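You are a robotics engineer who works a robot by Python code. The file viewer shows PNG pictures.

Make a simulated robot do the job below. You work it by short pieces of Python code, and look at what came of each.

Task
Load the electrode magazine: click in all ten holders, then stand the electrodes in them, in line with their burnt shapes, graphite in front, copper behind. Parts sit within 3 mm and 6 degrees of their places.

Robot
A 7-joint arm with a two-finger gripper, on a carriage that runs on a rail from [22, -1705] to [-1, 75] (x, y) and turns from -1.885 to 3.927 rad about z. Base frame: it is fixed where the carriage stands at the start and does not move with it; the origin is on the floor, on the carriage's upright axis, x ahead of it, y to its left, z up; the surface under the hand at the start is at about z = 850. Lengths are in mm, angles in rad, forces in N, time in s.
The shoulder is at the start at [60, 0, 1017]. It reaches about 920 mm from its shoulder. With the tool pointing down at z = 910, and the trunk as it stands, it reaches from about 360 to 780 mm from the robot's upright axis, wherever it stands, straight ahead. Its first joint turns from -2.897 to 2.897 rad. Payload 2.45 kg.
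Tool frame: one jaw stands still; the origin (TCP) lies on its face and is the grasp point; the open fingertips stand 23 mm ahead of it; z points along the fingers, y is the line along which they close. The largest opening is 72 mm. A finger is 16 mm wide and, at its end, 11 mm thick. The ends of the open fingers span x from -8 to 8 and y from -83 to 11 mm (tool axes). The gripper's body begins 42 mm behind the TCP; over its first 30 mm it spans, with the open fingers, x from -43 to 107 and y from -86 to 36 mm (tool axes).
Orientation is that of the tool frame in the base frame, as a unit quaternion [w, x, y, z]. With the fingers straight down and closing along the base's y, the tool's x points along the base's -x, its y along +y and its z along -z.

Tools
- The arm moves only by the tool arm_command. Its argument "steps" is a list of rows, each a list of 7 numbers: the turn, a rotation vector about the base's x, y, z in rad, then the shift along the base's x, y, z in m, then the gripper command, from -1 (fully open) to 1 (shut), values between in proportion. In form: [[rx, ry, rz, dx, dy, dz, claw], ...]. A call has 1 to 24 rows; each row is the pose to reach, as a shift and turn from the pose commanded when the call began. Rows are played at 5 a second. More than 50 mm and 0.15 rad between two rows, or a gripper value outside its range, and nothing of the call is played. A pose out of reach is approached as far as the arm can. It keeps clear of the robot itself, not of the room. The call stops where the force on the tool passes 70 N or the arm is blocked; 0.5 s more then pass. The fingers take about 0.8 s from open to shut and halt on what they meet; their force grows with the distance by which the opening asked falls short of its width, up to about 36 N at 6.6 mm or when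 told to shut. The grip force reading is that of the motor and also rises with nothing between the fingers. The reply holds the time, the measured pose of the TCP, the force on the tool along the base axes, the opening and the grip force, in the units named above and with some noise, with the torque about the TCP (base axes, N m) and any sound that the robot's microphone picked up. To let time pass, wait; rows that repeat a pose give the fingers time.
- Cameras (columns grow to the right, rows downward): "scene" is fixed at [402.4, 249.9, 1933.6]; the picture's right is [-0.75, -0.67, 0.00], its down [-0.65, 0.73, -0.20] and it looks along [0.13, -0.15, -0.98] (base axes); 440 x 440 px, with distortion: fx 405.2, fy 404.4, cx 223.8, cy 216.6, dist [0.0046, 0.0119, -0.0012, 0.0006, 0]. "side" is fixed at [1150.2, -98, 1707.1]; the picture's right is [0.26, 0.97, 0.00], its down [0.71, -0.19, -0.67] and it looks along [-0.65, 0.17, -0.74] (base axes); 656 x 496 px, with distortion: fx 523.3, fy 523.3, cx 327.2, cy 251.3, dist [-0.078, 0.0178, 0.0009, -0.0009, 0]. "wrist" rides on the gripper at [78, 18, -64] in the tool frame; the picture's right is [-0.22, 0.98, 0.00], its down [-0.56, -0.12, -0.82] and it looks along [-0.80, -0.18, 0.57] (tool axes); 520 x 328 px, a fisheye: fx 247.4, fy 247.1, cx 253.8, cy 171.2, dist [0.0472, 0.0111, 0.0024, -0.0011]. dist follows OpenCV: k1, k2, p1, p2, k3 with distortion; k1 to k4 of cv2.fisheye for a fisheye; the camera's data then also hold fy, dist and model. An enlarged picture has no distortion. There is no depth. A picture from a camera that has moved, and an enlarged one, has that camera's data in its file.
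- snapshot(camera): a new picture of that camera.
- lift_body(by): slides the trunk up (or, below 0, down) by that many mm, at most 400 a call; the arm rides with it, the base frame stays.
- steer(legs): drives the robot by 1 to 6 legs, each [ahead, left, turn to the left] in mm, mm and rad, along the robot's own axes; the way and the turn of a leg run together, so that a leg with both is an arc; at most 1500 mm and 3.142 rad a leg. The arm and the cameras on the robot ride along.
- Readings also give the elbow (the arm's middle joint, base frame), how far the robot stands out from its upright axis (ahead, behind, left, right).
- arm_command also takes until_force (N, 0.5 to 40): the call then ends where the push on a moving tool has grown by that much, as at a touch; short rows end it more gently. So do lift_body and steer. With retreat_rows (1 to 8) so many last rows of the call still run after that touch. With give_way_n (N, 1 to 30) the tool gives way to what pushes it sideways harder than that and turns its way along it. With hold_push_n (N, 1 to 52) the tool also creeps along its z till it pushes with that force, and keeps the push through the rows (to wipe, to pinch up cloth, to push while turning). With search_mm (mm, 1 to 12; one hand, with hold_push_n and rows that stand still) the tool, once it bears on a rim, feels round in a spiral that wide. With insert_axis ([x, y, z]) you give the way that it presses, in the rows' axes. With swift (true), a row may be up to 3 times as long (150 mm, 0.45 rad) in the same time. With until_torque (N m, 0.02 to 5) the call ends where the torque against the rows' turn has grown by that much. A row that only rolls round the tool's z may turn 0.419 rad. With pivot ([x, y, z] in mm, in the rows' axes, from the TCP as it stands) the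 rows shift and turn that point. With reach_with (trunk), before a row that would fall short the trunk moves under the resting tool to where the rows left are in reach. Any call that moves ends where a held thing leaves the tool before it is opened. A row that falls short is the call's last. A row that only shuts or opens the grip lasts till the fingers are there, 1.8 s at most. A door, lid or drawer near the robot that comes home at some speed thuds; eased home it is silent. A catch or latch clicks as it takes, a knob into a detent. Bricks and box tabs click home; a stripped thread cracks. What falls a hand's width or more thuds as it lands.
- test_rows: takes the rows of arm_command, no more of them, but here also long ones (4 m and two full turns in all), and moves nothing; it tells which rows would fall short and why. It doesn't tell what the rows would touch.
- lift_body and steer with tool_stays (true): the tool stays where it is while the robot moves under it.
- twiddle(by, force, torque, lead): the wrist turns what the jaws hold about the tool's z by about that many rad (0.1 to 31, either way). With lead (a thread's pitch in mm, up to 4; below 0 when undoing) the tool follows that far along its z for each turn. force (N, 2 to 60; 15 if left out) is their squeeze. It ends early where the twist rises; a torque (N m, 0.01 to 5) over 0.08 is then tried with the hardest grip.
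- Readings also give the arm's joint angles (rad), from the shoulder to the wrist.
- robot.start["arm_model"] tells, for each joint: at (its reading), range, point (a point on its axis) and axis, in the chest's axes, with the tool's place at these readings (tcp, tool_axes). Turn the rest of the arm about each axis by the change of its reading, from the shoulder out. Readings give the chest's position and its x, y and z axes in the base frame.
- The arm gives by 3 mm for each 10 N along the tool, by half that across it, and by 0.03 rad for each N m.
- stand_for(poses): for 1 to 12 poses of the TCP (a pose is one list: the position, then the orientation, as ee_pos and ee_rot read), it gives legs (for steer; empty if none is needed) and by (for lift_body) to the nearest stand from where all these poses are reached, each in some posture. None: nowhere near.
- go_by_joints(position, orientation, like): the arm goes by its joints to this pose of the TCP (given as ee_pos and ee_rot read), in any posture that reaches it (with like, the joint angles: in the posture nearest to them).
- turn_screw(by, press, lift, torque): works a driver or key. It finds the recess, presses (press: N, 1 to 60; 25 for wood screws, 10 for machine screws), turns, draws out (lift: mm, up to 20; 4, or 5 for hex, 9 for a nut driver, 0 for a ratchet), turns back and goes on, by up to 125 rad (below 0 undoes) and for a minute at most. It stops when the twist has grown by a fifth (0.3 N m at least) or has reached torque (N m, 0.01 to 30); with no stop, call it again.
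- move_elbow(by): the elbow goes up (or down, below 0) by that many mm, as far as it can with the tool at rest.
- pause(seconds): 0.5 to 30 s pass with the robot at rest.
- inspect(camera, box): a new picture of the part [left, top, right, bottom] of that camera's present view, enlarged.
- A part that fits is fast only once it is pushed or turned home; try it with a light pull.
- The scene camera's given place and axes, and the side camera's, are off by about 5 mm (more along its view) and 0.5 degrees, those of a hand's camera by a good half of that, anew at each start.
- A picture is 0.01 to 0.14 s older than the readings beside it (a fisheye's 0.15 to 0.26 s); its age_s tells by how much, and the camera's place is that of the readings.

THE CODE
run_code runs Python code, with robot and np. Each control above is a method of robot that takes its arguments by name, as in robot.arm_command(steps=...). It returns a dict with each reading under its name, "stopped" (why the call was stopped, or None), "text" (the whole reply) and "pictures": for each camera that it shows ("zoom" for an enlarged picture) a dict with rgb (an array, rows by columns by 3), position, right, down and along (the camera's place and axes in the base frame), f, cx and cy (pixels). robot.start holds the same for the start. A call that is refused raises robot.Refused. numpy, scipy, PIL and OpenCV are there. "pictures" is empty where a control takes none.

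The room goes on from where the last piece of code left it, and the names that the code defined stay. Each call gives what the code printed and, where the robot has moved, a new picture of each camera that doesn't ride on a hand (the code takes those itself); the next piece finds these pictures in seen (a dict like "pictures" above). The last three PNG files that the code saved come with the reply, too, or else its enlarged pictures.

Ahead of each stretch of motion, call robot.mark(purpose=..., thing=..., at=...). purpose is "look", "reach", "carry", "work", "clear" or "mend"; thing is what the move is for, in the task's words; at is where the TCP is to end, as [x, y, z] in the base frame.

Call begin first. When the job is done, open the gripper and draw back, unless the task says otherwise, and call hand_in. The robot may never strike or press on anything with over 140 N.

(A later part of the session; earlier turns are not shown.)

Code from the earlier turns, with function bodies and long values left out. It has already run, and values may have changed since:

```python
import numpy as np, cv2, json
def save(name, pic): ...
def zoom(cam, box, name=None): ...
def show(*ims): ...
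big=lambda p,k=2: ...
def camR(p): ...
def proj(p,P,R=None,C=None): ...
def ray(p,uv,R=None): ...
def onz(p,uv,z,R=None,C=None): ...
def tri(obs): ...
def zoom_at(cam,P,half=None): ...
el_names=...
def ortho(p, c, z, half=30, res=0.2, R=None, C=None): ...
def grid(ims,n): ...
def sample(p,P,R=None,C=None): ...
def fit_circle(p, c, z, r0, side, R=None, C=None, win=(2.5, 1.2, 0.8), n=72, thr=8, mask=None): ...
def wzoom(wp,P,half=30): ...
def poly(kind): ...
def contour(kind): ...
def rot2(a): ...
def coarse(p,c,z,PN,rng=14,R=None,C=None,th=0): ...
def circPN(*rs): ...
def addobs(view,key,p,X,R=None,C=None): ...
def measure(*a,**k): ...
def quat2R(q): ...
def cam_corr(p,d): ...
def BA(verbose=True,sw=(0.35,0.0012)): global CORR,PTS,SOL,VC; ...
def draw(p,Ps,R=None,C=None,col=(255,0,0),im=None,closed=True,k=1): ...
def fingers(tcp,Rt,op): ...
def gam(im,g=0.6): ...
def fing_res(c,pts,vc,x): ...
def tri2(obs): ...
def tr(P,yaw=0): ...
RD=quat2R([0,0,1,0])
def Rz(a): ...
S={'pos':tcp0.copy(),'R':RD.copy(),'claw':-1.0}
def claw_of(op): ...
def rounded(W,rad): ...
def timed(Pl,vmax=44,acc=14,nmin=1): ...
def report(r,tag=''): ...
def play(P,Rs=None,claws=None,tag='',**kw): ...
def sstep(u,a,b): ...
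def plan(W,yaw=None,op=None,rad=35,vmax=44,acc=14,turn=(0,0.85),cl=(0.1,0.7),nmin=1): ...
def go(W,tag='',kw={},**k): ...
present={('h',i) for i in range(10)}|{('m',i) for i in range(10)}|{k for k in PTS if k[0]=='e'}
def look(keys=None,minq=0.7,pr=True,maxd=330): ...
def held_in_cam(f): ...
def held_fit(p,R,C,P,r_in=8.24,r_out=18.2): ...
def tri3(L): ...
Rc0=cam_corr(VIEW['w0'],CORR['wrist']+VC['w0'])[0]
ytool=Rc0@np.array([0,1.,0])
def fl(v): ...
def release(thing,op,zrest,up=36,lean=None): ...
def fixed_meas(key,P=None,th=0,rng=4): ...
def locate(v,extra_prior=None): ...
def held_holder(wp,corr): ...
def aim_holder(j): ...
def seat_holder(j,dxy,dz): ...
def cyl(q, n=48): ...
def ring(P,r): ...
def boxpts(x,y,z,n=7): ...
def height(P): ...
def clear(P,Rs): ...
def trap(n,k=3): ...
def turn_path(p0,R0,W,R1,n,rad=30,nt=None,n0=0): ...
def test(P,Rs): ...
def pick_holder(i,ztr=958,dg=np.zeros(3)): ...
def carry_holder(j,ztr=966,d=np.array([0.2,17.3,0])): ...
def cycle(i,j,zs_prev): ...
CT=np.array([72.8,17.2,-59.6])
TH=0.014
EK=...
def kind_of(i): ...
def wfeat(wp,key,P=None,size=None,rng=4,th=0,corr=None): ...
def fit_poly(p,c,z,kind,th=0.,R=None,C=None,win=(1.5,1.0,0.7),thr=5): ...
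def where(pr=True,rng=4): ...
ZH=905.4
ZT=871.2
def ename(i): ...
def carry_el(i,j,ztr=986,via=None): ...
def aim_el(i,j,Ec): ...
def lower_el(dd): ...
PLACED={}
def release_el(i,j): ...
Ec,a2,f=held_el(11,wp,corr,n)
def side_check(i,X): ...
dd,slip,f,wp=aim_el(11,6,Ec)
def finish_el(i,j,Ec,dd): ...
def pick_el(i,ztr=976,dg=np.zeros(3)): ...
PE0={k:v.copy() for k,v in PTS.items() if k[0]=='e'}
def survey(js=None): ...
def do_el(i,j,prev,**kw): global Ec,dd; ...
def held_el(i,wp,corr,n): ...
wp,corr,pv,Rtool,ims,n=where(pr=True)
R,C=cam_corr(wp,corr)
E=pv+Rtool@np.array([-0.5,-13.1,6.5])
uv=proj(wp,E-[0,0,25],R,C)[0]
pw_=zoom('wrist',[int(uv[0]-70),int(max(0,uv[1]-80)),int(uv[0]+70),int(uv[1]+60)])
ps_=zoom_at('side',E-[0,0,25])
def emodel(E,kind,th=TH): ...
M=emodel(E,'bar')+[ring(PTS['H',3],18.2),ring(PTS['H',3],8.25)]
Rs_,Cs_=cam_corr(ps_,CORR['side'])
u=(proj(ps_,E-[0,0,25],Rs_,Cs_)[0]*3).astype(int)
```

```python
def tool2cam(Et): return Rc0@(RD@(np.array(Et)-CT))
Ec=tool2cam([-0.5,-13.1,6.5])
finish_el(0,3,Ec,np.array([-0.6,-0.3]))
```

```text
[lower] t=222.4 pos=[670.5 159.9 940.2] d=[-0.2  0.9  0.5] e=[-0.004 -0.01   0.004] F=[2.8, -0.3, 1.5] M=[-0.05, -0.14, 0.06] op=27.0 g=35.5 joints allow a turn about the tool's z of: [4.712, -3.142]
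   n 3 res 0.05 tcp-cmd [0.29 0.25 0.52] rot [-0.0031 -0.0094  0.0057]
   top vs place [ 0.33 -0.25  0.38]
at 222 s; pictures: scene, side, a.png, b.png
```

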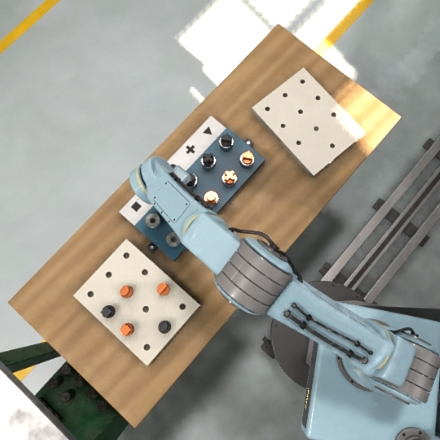

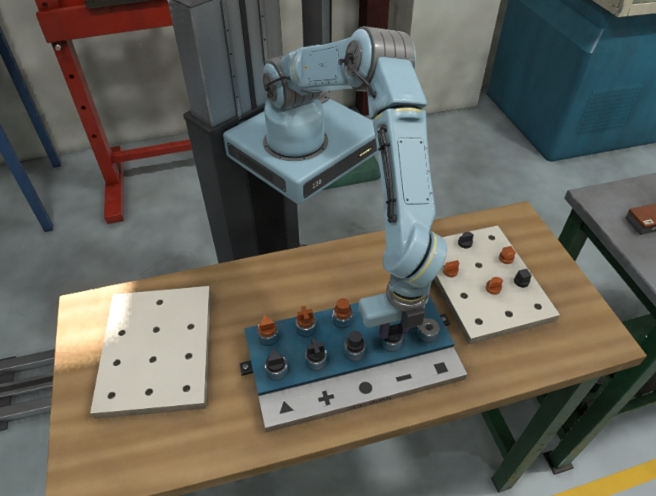

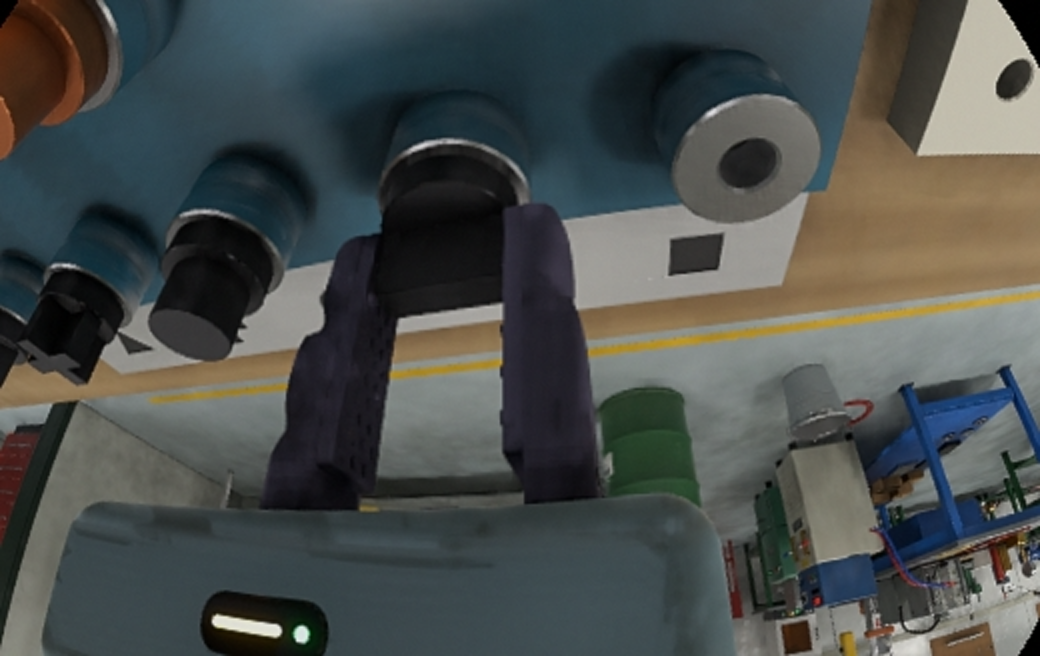

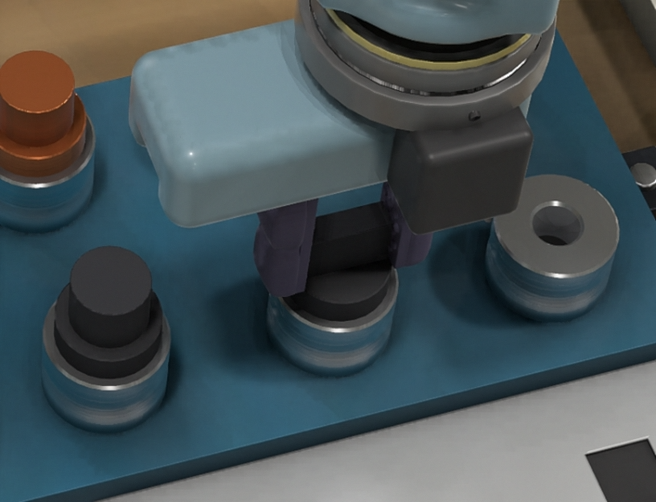

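```python
def held_el(i,wp,corr,n):
    k=EK[kind_of(i)]; R,C=cam_corr(wp,corr); Et=np.array([-0.5,-k['hw']+0.85,6.4])
    f=wfeat(wp,('e',i),P=C+R.T@tool2cam(Et),corr=corr,rng=3); p,R,C,a=f
    Em=RD.T@(Rc0.T@(R@(a[0]-C)))+CT
    print('   held: fit in tool',Em.round(2),np.round(a[1:],3))
    Et[0]=Em[0]
    return tool2cam(Et),(a[0],a[3],a[2],a[1]),f
def carry_el(i,j,ztr=984):
    k=EK[kind_of(i)]; yk=S['R'][:,1]; s=S['pos']
    S['zseat']=s[2]+ZH-ZT
    t=PTS['H',j]+yk*(k['hw']-0.9)+[-0.4,0,0]; t[2]=S['zseat']+27
    robot.mark(purpose='carry',thing=ename(i),at=fl([t[0],t[1],S['zseat']]))
    W=[[s[0],s[1],ztr],[t[0],t[1],ztr],t+[0,0,5]]
    P,Rs,cl=plan(W,rad=[(48,40),(45,11)],vmax=40,acc=12)
    assert len(P)<23,len(P)
    return play(P+[t+[0,0,1.5],t],Rs+Rs[-1:]*2,cl+cl[-1:]*2,'hover H%d'%j)
def aim_el(i,j,Ec):
    wp,corr,pv,Rtool,ims,n=where(pr=False)
    R,C=cam_corr(wp,corr); Ep=C+R.T@Ec
    f=wfeat(wp,('e',i),P=Ep,corr=corr,rng=2)
    slip=f[3][0]-Ep; slip[1]=0
    down=R.T@S['down_c']
    dd=(PTS['H',j]-(Ep+down*40))[:2]
    print('   slip',slip[:1].round(2),'q',np.round(f[3][1:],3),'down',down.round(4),'top-cmd',(Ep-S['pos']).round(2),'corr',dd.round(2))
    return dd,slip,f,wp
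do_el(6,8,(0,3))
```

```text
[release] t=224.1 pos=[668.5 162.  968.3] d=[-2.2 -1.   0.6] e=[-0.004 -0.01   0.004] F=[0.4, 0.7, 0.9] M=[-0.01, 0.03, 0.01] op=36.7 g=0.0 joints allow a turn about the tool's z of: [4.887, -3.142]
[grip e6] t=227.1 pos=[531.9 341.7 906.2] d=[-0.7  0.9 -0.3] e=[-0.004 -0.008  0.004] F=[-0.3, -0.2, -0.2] M=[0.04, 0.02, 0.01] op=27.1 g=35.4 mean force: [0.11, -0.25, 0.11] | joints allow a turn about the tool's z of: [4.712, -3.84]
   n 3 res 0.15 tcp-cmd [-0.08  0.68 -1.73] rot [-0.0044 -0.0064  0.0064]
   held: fit in tool [ -0.26 -11.85   6.39] [ 0.818 -0.114  0.023]
   survey 3 g_bar [-0.64 -0.11 -0.23] q 0.97 0.909 yaw off deg [0.7 0.3]
[hover H8] t=228.9 pos=[564.9 245.8 984.6] d=[-31.8  87.4  16.9] e=[-0.004 -0.008  0.004] F=[0.6, -0.7, -0.4] M=[-0.01, 0.02, 0.0] op=0.0 g=28.4 joints allow a turn about the tool's z of: [4.887, -3.491] | stopped in row 7: the held thing left the tool; the commanded pose is now the measured one
Traceback (most recent call last):
  File "code61", line 27, in <module>
    do_el(6,8,(0,3))
    ~~~~~^^^^^^^^^^^
  File "code57", line 19, in do_el
    assert not r['stopped'] and abs(r['opening']-EK[kind_of(i)]['w'])<2.5
           ^^^^^^^^^^^^^^^^^^^^^^^^^^^^^^^^^^^^^^^^^^^^^^^^^^^^^^^^^^^^^^
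AssertionError
at 229 s; pictures: scene, side, 667_zoom.png, 668_zoom.png, 669_zoom.png
```

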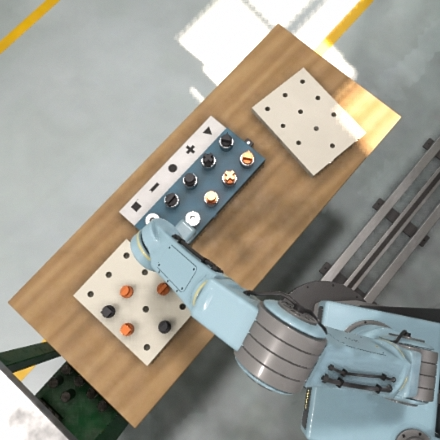

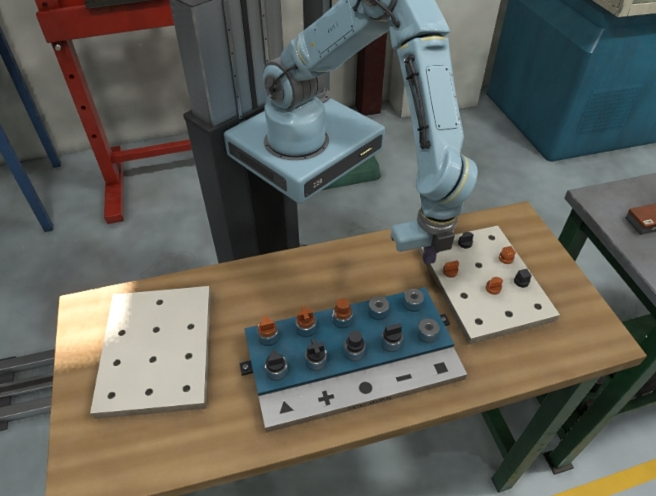

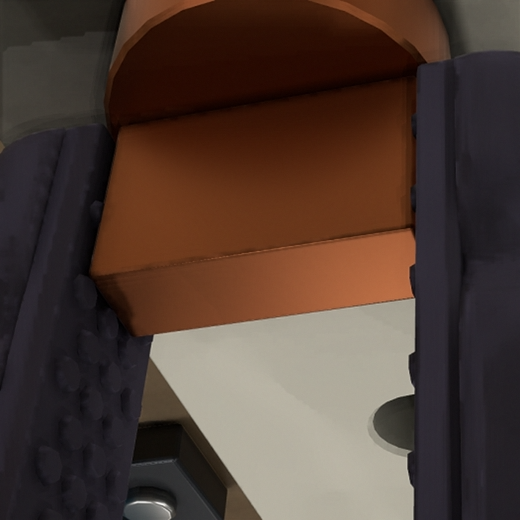

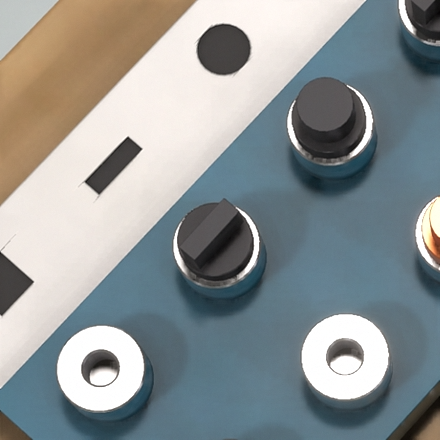

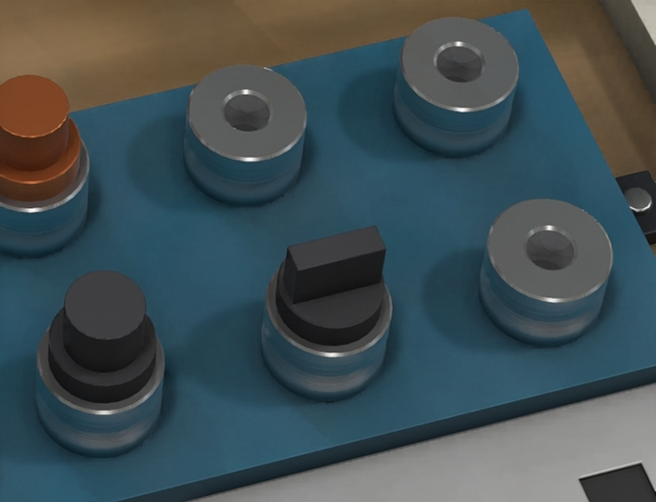

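```python
r=S['last']; S['pos']=np.array(r['ee_pos'],float)
P=PE0['e',6]
a=zoom_at('side',P-[0,0,12]); b=zoom_at('scene',P-[0,0,12])
p,R,C,m=side_check(6,P); print(m[0]-P,m[1:])
wp=robot.snapshot(camera='wrist')['pictures']['wrist']; print(wp['position'])
M=emodel(P,'bar')
show(gam(draw(a,M,*cam_corr(a,CORR['side']),k=2),0.8),gam(draw(b,M,*cam_corr(b,CORR['scene']),k=2),0.8),cv2.resize(wp['rgb'],None,fx=2,fy=2,interpolation=cv2.INTER_CUBIC))
```

```text
[0.29584893 0.28934237 0.        ] (np.float64(0.9848484848484849), np.float64(-0.11268692638212159), np.float64(0.015020410008430228))
[ 484.6  261.2 1048.3]
at 229 s; pictures: a.png, b.png, c.png
```

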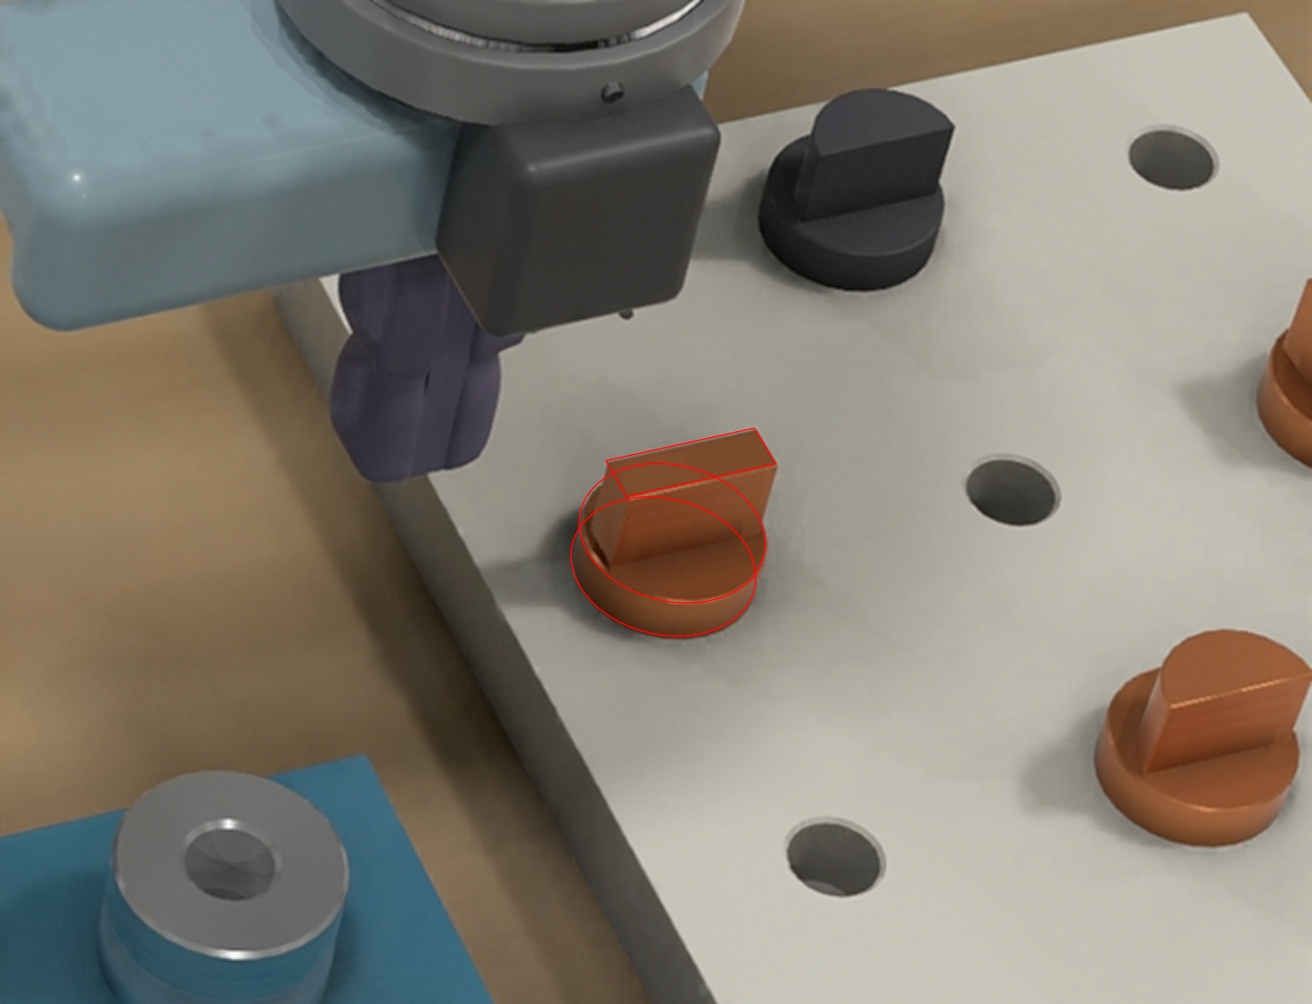

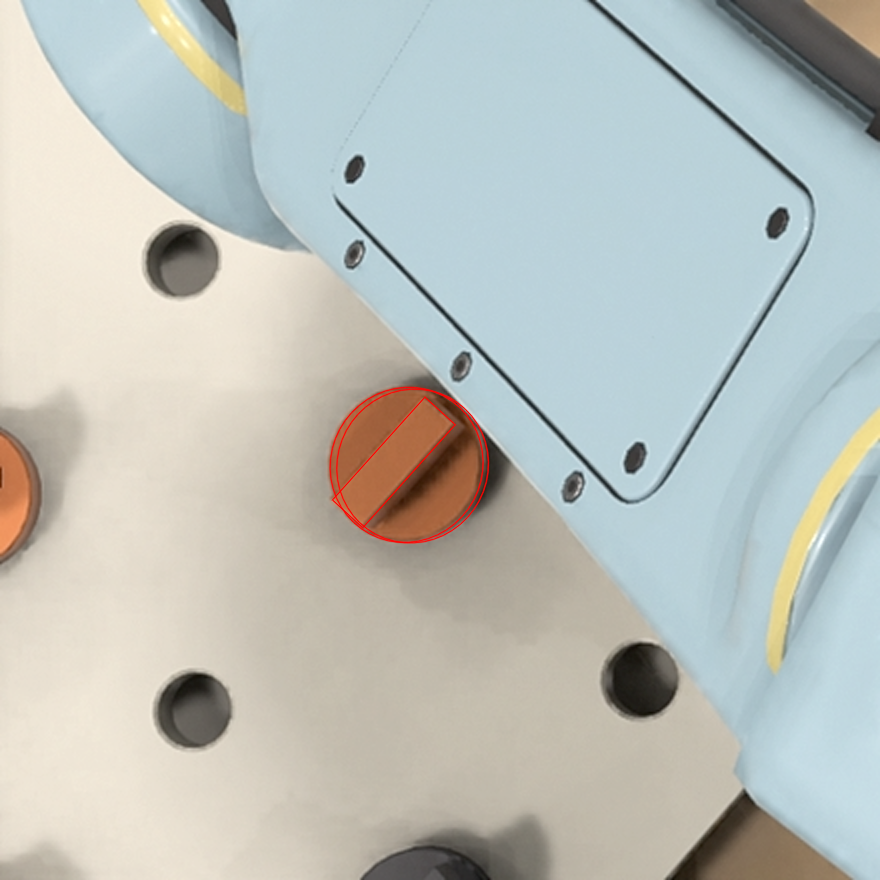

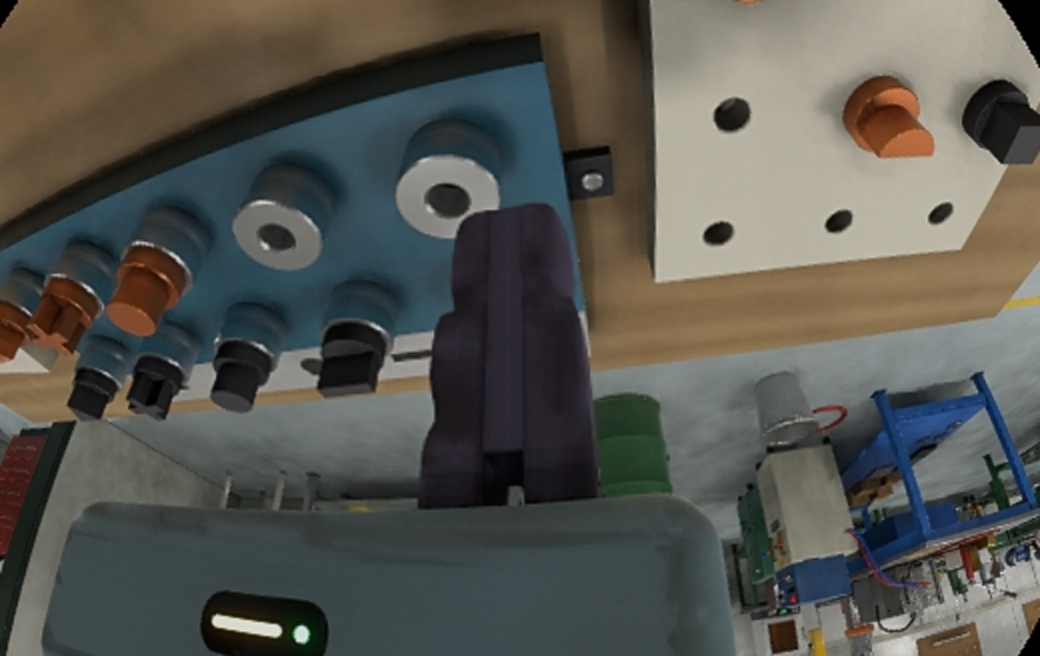

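```python
i=6; k=EK['bar']; present.add(('e',6)); PTS['e',6]=PE0['e',6]+[0.2,0.2,0]
S['R']=quat2R(r['ee_rot']); S['pos']=0.5*np.array(r['ee_pos'])+0.5*(wp['position']-np.array([-79.6,17.0,63.4])); print(S['pos'])
Rk=Rz(TH)@RD; yk=Rk[:,1]
g=PTS['e',i]+yk*(k['hw']-0.8); g[2]=906.5
robot.mark(purpose='mend',thing=ename(i),at=fl(g))
t=g+yk*4.5+[0,0,29]
P,Rs,cl=plan([t+[0,0,32],t+[0,0,4]],yaw=TH,op=k['w']+10,rad=[(60,27)],acc=11,cl=(0,0.6))
r=play(P+[t+[0,0,1],t],Rs+Rs[-1:]*2,cl+cl[-1:]*2,'hover e6')
wp,corr,pv,Rtool,ims,n=where()
show(cv2.resize(wp['rgb'],None,fx=2,fy=2,interpolation=cv2.INTER_CUBIC))
```

```text
[564.55 245.   984.75]
[hover e6] t=231.2 pos=[530.7 346.2 935.9] d=[-0.9  0.8  0.4] e=[ 0.002 -0.002  0.006] F=[-0.3, -1.1, 0.2] M=[0.02, 0.01, 0.04] op=37.1 g=0.0 joints allow a turn about the tool's z of: [4.712, -3.84]
   ('H', 9) [-0.79 -0.53] [0.69 8.17]
   ('e', 5) [-1.32  0.43] [1.   0.06 0.03]
   ('e', 6) [-0.52 -0.61] [ 0.94 -0.07  0.01]
   ('e', 8) [-1.29 -0.02] [1.   0.   0.02]
   n 3 res 0.18 tcp-cmd [ 0.11  1.41 -0.17] rot [ 0.0039 -0.0013  0.0051]
at 231 s; pictures: scene, side, a.png
```

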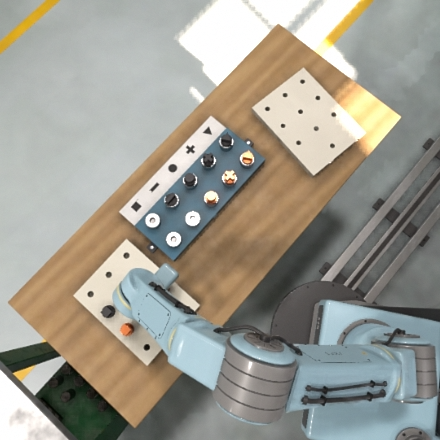

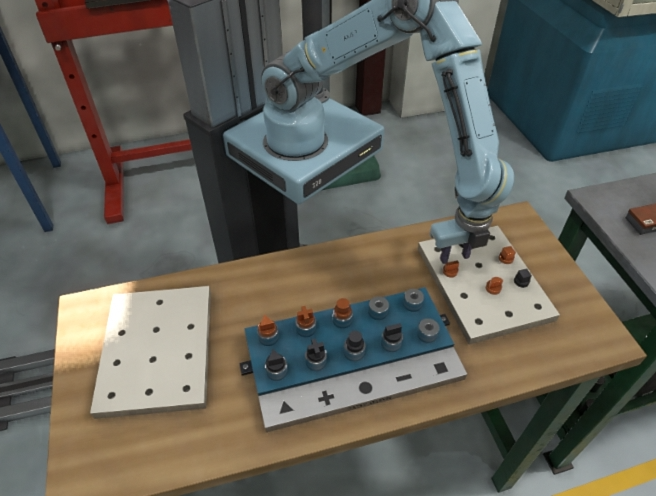

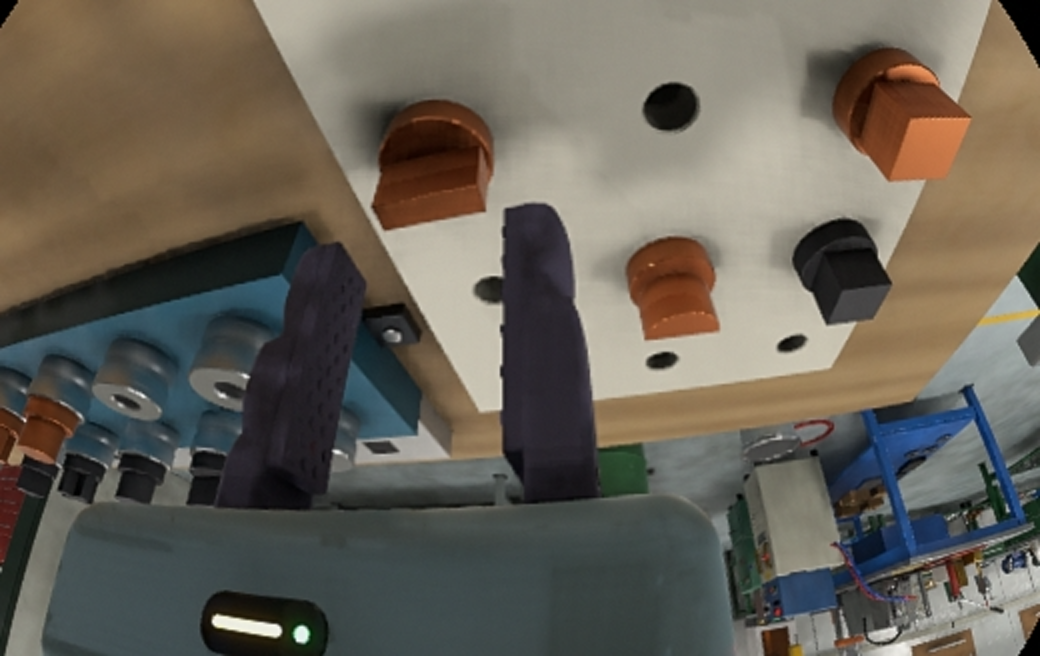

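```python
S['pos']+=[0,1.0,0]
g=PTS['e',i]+yk*(k['hw']-0.8); g[2]=906.5
P,Rs,cl=plan([g+yk*4+[0,0,12],g+yk*2.4+[0,0,2],g],rad=[5,2],acc=10)
P+=[g,g]; Rs+=[Rs[-1]]*2; cl+=[cl[-1],1]
r=play(P,Rs,cl,'grip e6'); present.discard(('e',6))
wp,corr,pv,Rtool,ims,n=where(pr=False)
S['down_c']=cam_corr(wp,corr)[0]@np.array([0,0,-1.])
Ec,a2,f=held_el(i,wp,corr,n)
robot.mark(purpose='carry',thing=ename(i),at=fl(PTS['H',8]+yk*13+[0,0,35.3]))
r=play([g+[0,0,z] for z in (2,6,11,16,21)],tag='draw out',until_force=10)
wp,corr,pv,Rtool,ims,n=where(pr=False)
Ec2,a2,f=held_el(i,wp,corr,n)
show(cv2.resize(wp['rgb'],None,fx=2,fy=2,interpolation=cv2.INTER_CUBIC),zoom_at('side',PE0['e',6]))
```

```text
[grip e6] t=233.1 pos=[532.3 340.2 908.3] d=[ 0.6 -0.7  1.8] e=[0.002 0.    0.006] F=[0.1, -0.2, 1.7] M=[-0.03, -0.02, 0.0] op=27.0 g=36.0 mean force: [0.09, -0.07, 0.36] | joints allow a turn about the tool's z of: [4.712, -3.84]
   n 2 res 0.04 tcp-cmd [ 0.14 -1.55  0.39] rot [0.0012 0.0007 0.006 ]
   held: fit in tool [  1.15 -12.36   6.4 ] [ 0.727 -0.221  0.028]
[draw out] t=234.5 pos=[532.1 342.7 928.5] d=[0.4 1.8 1. ] e=[ 0.002 -0.002  0.006] F=[0.5, -0.9, -1.7] M=[0.03, 0.01, -0.01] op=27.0 g=35.6 joints allow a turn about the tool's z of: [4.712, -3.84]
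   n 2 res 0.06 tcp-cmd [-0.17 -0.01 -1.99] rot [0.0012 0.0017 0.0063]
   held: fit in tool [  1.15 -10.8    6.41] [ 0.758 -0.224  0.028]
at 235 s; pictures: scene, side, a.png, b.png
```

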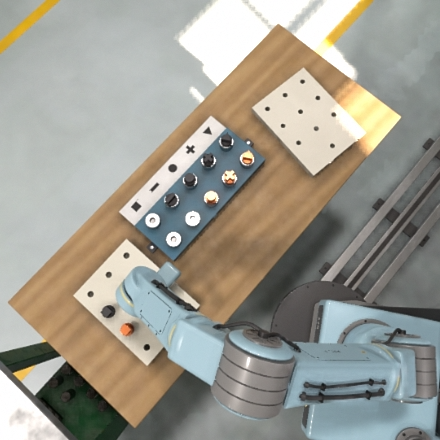

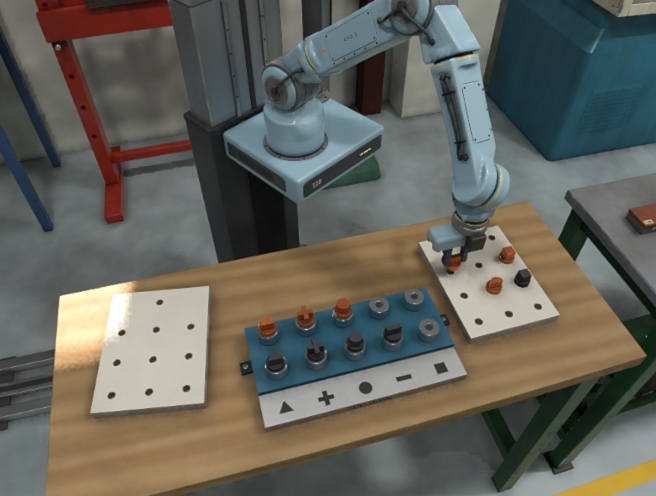

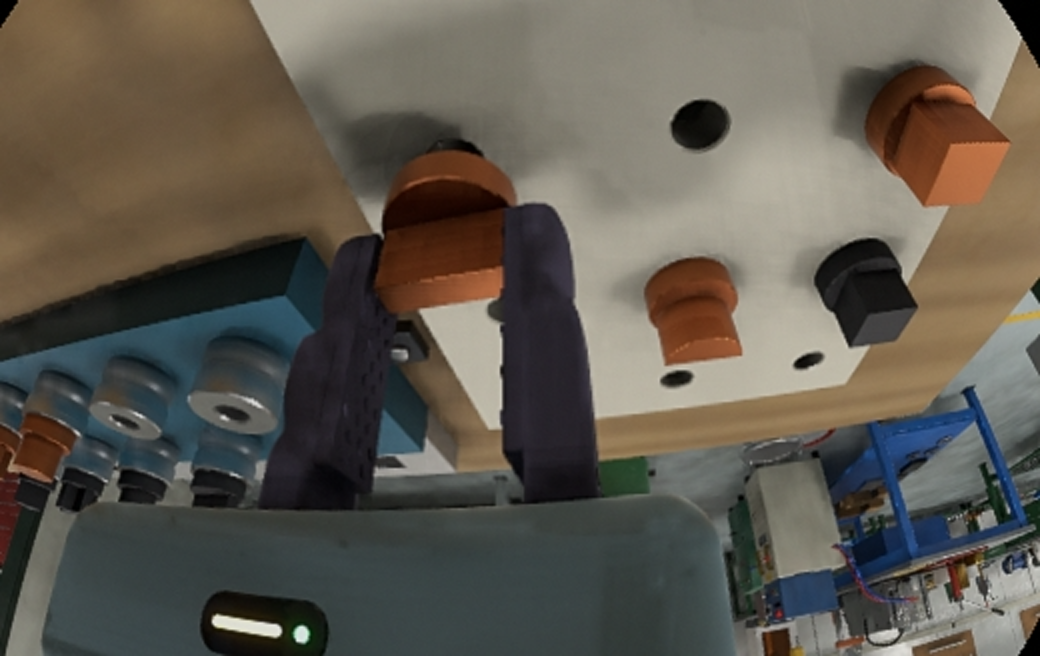

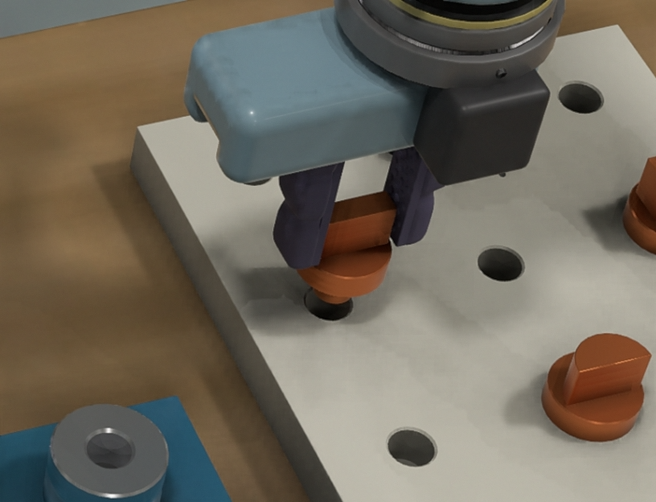

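```python
Ec=tool2cam([-0.2,-13.05,7.6]); j=8
s=S['pos']; S['zseat']=906.5+ZH-ZT
t=PTS['H',j]+yk*(k['hw']-0.9)+[-0.2,0,0]; t[2]=S['zseat']+27
P,Rs,cl=plan([[s[0],s[1],984],[t[0],t[1],984],t+[0,0,5]],rad=[(40,35),(45,11)],vmax=36,acc=10)
r=play(P+[t+[0,0,1.5],t],Rs+Rs[-1:]*2,cl+cl[-1:]*2,'hover H8')
assert not r['stopped']
dd,slip,f,wp=aim_el(i,j,Ec)
def overlay(i,j,Ec):
    wp,corr,pv,Rtool,ims,n=where(pr=False); R,C=cam_corr(wp,corr); E=C+R.T@Ec
    uv=proj(wp,E-[0,0,25],R,C)[0]
    pw_=zoom('wrist',[int(uv[0]-70),int(max(0,uv[1]-80)),int(uv[0]+70),int(uv[1]+60)]); ps_=zoom_at('side',E-[0,0,25])
    M=emodel(E,kind_of(i))+[ring(PTS['H',j],18.2),ring(PTS['H',j],8.25)]
    Rs_,Cs_=cam_corr(ps_,CORR['side']); u=(proj(ps_,E-[0,0,25],Rs_,Cs_)[0]*3).astype(int)
    show(gam(draw(pw_,M,*cam_corr(pw_,corr),k=2),0.6),gam(draw(ps_,M,Rs_,Cs_,k=3),0.6)[u[1]-350:u[1]+350,u[0]-350:u[0]+350])
overlay(i,j,Ec)
```

```text
[hover H8] t=237.4 pos=[597.6 157.4 968.4] d=[ 0.7 -1.   0.7] e=[0.002 0.    0.006] F=[0.0, -0.4, -1.3] M=[0.0, 0.01, 0.01] op=27.0 g=35.6 joints allow a turn about the tool's z of: [5.061, -3.316]
   n 4 res 0.05 tcp-cmd [ 1.38 -0.28  1.05] rot [ 0.002  -0.0007  0.0059]
   slip [-0.09] q [ 0.712 -0.16   0.023] down [ 0.0014  0.0008 -1.    ] top-cmd [  1.84 -13.31  -6.58] corr [-1.52  0.28]
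   n 4 res 0.04 tcp-cmd [ 1.37 -0.28  1.05] rot [ 0.002  -0.0007  0.0059]
at 237 s; pictures: scene, side, a.png, b.png
```

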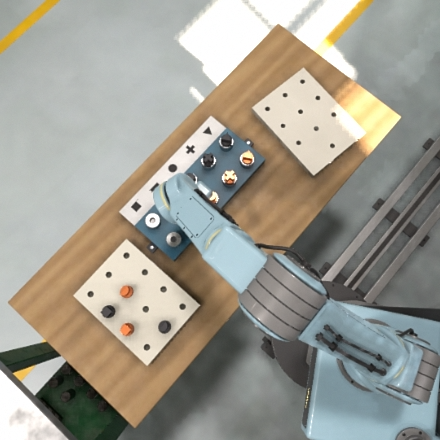

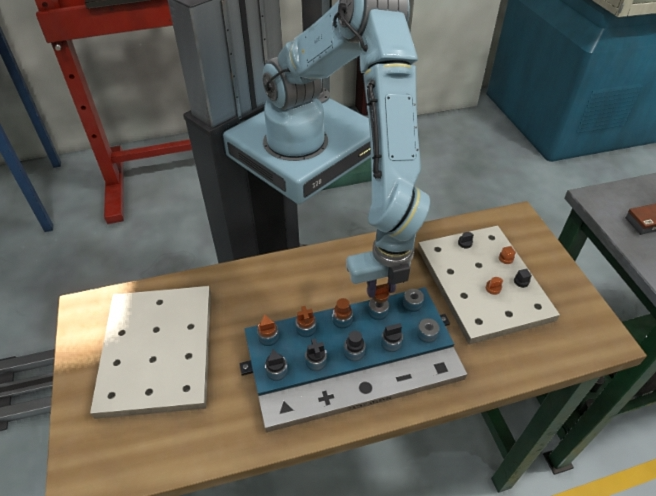

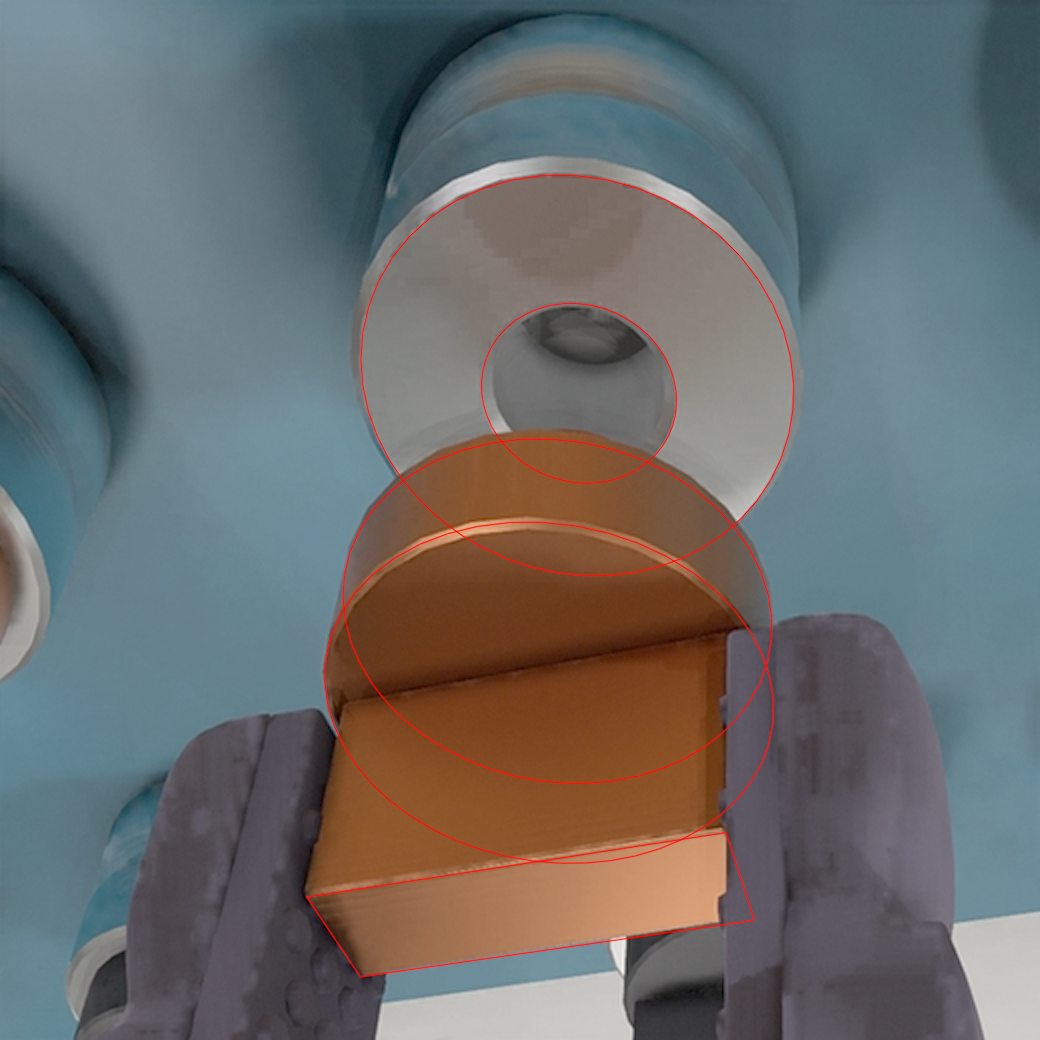

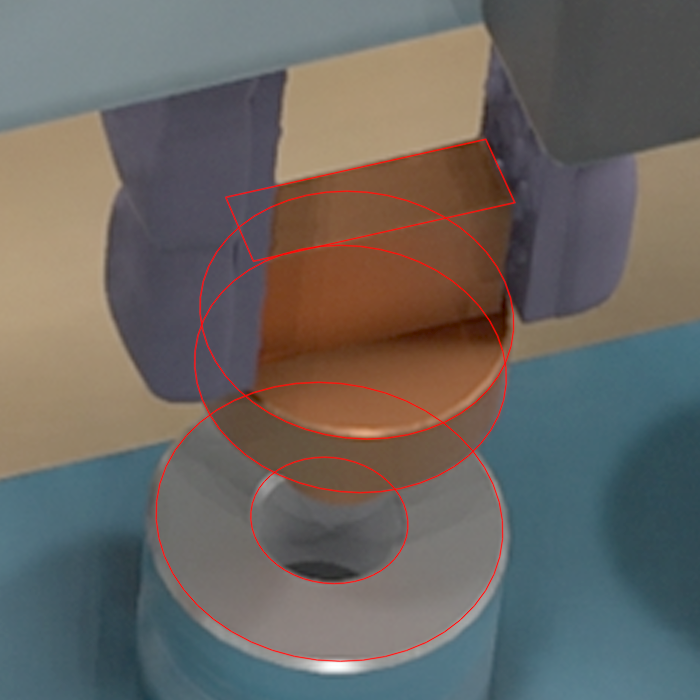

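```python
finish_el(6,8,Ec,np.array([-1.3,0.25]))
def carry_el(i,j,ztr=984):
    k=EK[kind_of(i)]; yk=S['R'][:,1]; s=S['pos'].copy()
    S['zseat']=s[2]+ZH-ZT
    t=PTS['H',j]+yk*(k['hw']-0.9)+[-0.6,0,0]; t[2]=S['zseat']+27
    robot.mark(purpose='carry',thing=ename(i),at=fl([t[0],t[1],S['zseat']]))
    S['pos']=s+[0,0,14]
    P,Rs,cl=plan([[s[0],s[1],ztr],[t[0],t[1],ztr],t+[0,0,5]],rad=[(42,38),(45,11)],vmax=36,acc=11)
    S['pos']=s
    P=[s+[0,0,z] for z in (2.5,7.5,14)]+P+[t+[0,0,1.5],t]
    assert len(P)<=24,len(P)
    return play(P,None,None,'hover H%d'%j)
def held_el(i,wp,corr,n):
    k=EK[kind_of(i)]; R,C=cam_corr(wp,corr); Et=np.array([-0.5,-k['hw']+0.85,7.2])
    f=wfeat(wp,('e',i),P=C+R.T@tool2cam(Et),corr=corr,rng=3); p,R,C,a=f
    Em=RD.T@(Rc0.T@(R@(a[0]-C)))+CT
    print('   held: fit in tool',Em.round(2),np.round(a[1:],3))
    Et[0]=Em[0]
    return tool2cam(Et),(a[0],a[3],a[2],a[1]),f
release_el(6,8)
Ec,a2,f=pick_el(5,dg=np.array([-0.3,0,0]))
survey()
r=carry_el(5,4)
assert not r['stopped']
dd,slip,f,wp=aim_el(5,4,Ec)
overlay(5,4,Ec)
```

```text
[lower] t=239.2 pos=[596.7 157.1 943. ] d=[ 1.1 -1.5  3.3] e=[ 0.    -0.004  0.008] F=[2.6, -0.8, 2.1] M=[-0.08, -0.05, 0.03] op=27.0 g=35.9 joints allow a turn about the tool's z of: [5.061, -3.491]
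   n 4 res 0.06 tcp-cmd [ 1.02 -0.22  1.14] rot [ 0.0007 -0.0031  0.0066]
   top vs place [-0.17 -0.01 -0.16]
[release] t=241.3 pos=[594.7 163.2 967.8] d=[-0.8  0.6  0.1] e=[-0.002 -0.002 -0.002] F=[0.3, -0.5, -0.5] M=[0.0, -0.02, -0.01] op=37.5 g=0.1 joints allow a turn about the tool's z of: [5.061, -3.316]
[grip e5] t=244.9 pos=[598.  470.5 906.9] d=[1.8 0.1 0.4] e=[-0.004  0.004  0.006] F=[-0.1, -0.2, -0.1] M=[-0.02, -0.04, -0.01] op=19.0 g=35.9 mean force: [0.23, -0.33, 0.04] | joints allow a turn about the tool's z of: [4.014, -3.491]
   n 0 res None tcp-cmd [ 1.33 -0.84  0.07] rot [-0.0032  0.0041  0.0059]
   held: fit in tool [ 1.05 -9.35  7.21] [ 0.625  0.104 -0.002]
   survey 8 c_bar [-0.57  0.16 -0.  ] q 0.97 0.803 yaw off deg [0.7 0.6]
[hover H4] t=248.5 pos=[670.3 226.7 968.3] d=[ 0.5 -1.   0.6] e=[-0.002  0.004  0.006] F=[0.4, -0.2, -0.3] M=[0.01, 0.03, 0.0] op=19.0 g=35.6 joints allow a turn about the tool's z of: [4.712, -3.142]
   n 3 res 0.19 tcp-cmd [ 0.4  -0.51  1.55] rot [-0.0014  0.0059  0.0064]
   slip [-0.51] q [0.625 0.182 0.039] down [-0.0018  0.0018 -1.    ] top-cmd [-0.5  -9.69 -5.63] corr [1.3  0.52]
   n 3 res 0.19 tcp-cmd [ 0.4  -0.52  1.56] rot [-0.0014  0.0058  0.0063]
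at 249 s; pictures: scene, side, a.png, b.png
```

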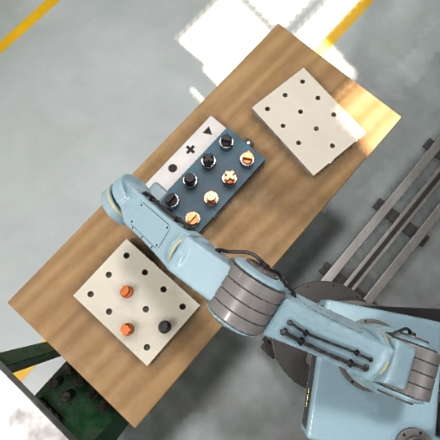

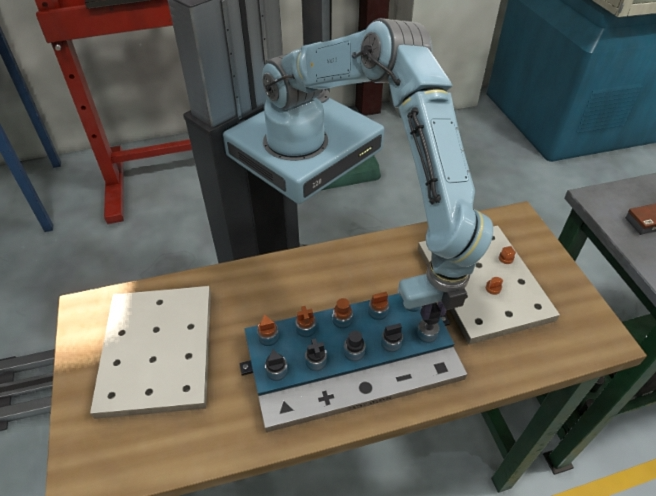

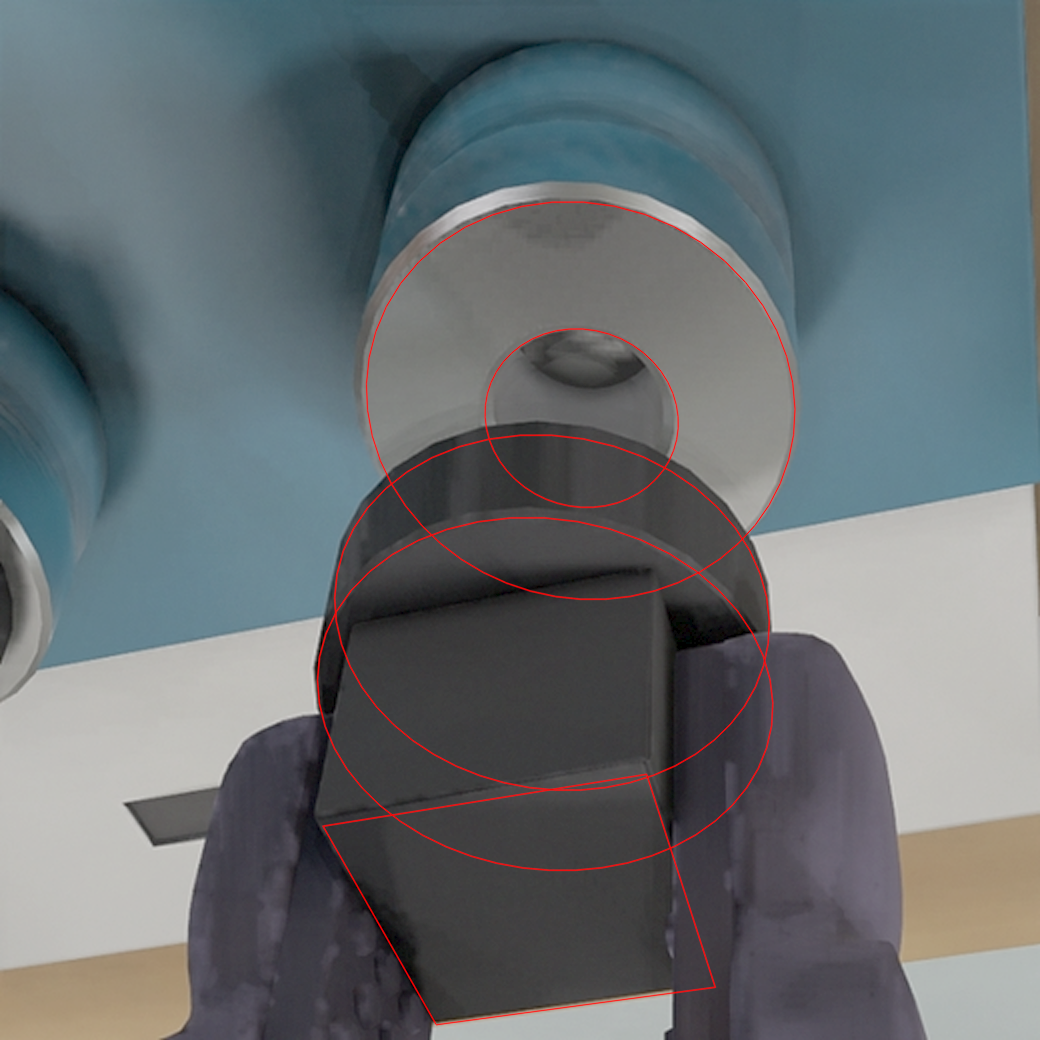

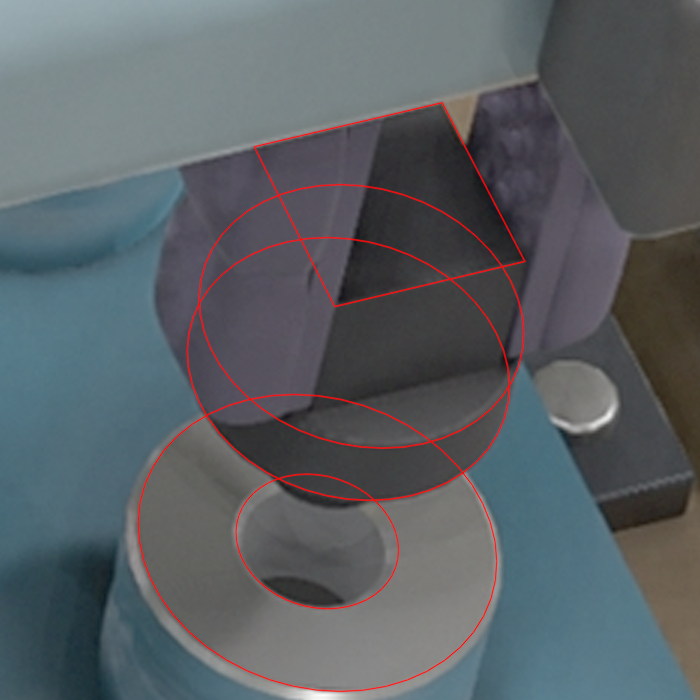

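```python
finish_el(5,4,Ec,np.array([1.6,0.5]))
release_el(5,4)
Ec,a2,f=pick_el(8,dg=np.array([-1.0,0,0]))
survey()
r=carry_el(8,9)
assert not r['stopped']
dd,slip,f,wp=aim_el(8,9,Ec)
overlay(8,9,Ec)
```

```text
[lower] t=250.3 pos=[670.6 227.9 941.1] d=[-0.8 -0.3  1.4] e=[-0.004  0.002  0.006] F=[1.8, -2.1, 1.2] M=[-0.09, -0.06, 0.04] op=19.0 g=35.9 joints allow a turn about the tool's z of: [4.712, -3.142]
   n 2 res 0.01 tcp-cmd [ 0.39 -0.19  0.76] rot [-0.0039  0.0036  0.007 ]
   top vs place [ 0.38  0.21 -0.09]
[release] t=251.9 pos=[671.1 231.3 969.4] d=[-0.2 -0.9  1.7] e=[-0.004  0.006 -0.004] F=[0.3, -0.5, 0.0] M=[0.04, 0.0, -0.02] op=29.1 g=0.0 joints allow a turn about the tool's z of: [4.712, -3.142]
[grip e8] t=255.2 pos=[529.7 470.7 906.1] d=[ 0.6  1.2 -0.4] e=[-0.004  0.008 -0.004] F=[-1.3, -0.1, 0.8] M=[-0.01, 0.02, 0.04] op=19.5 g=35.7 mean force: [-0.28, -0.2, 0.16] | joints allow a turn about the tool's z of: [4.189, -3.84]
   n 0 res None tcp-cmd [-0.56 -0.54 -0.29] rot [-0.004   0.0038 -0.0019]
   held: fit in tool [-2.39 -9.94  7.2 ] [0.736 0.159 0.016]
   survey 4 g_square [-0.41  0.47 -0.07] q 0.958 1.0 yaw off deg [0.6 0.3]
[hover H9] t=257.9 pos=[568.8 331.8 986.6] d=[-26.8 105.1  18.9] e=[-0.004  0.006 -0.004] F=[0.2, -1.4, 0.3] M=[0.04, 0.02, -0.02] op=0.0 g=26.1 joints allow a turn about the tool's z of: [4.712, -3.665] | stopped in row 12: the held thing left the tool; the commanded pose is now the measured one
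Traceback (most recent call last):
  File "code67", line 7, in <module>
    assert not r['stopped']
           ^^^^^^^^^^^^^^^^
AssertionError
at 258 s; pictures: scene, side, a.png, b.png
```

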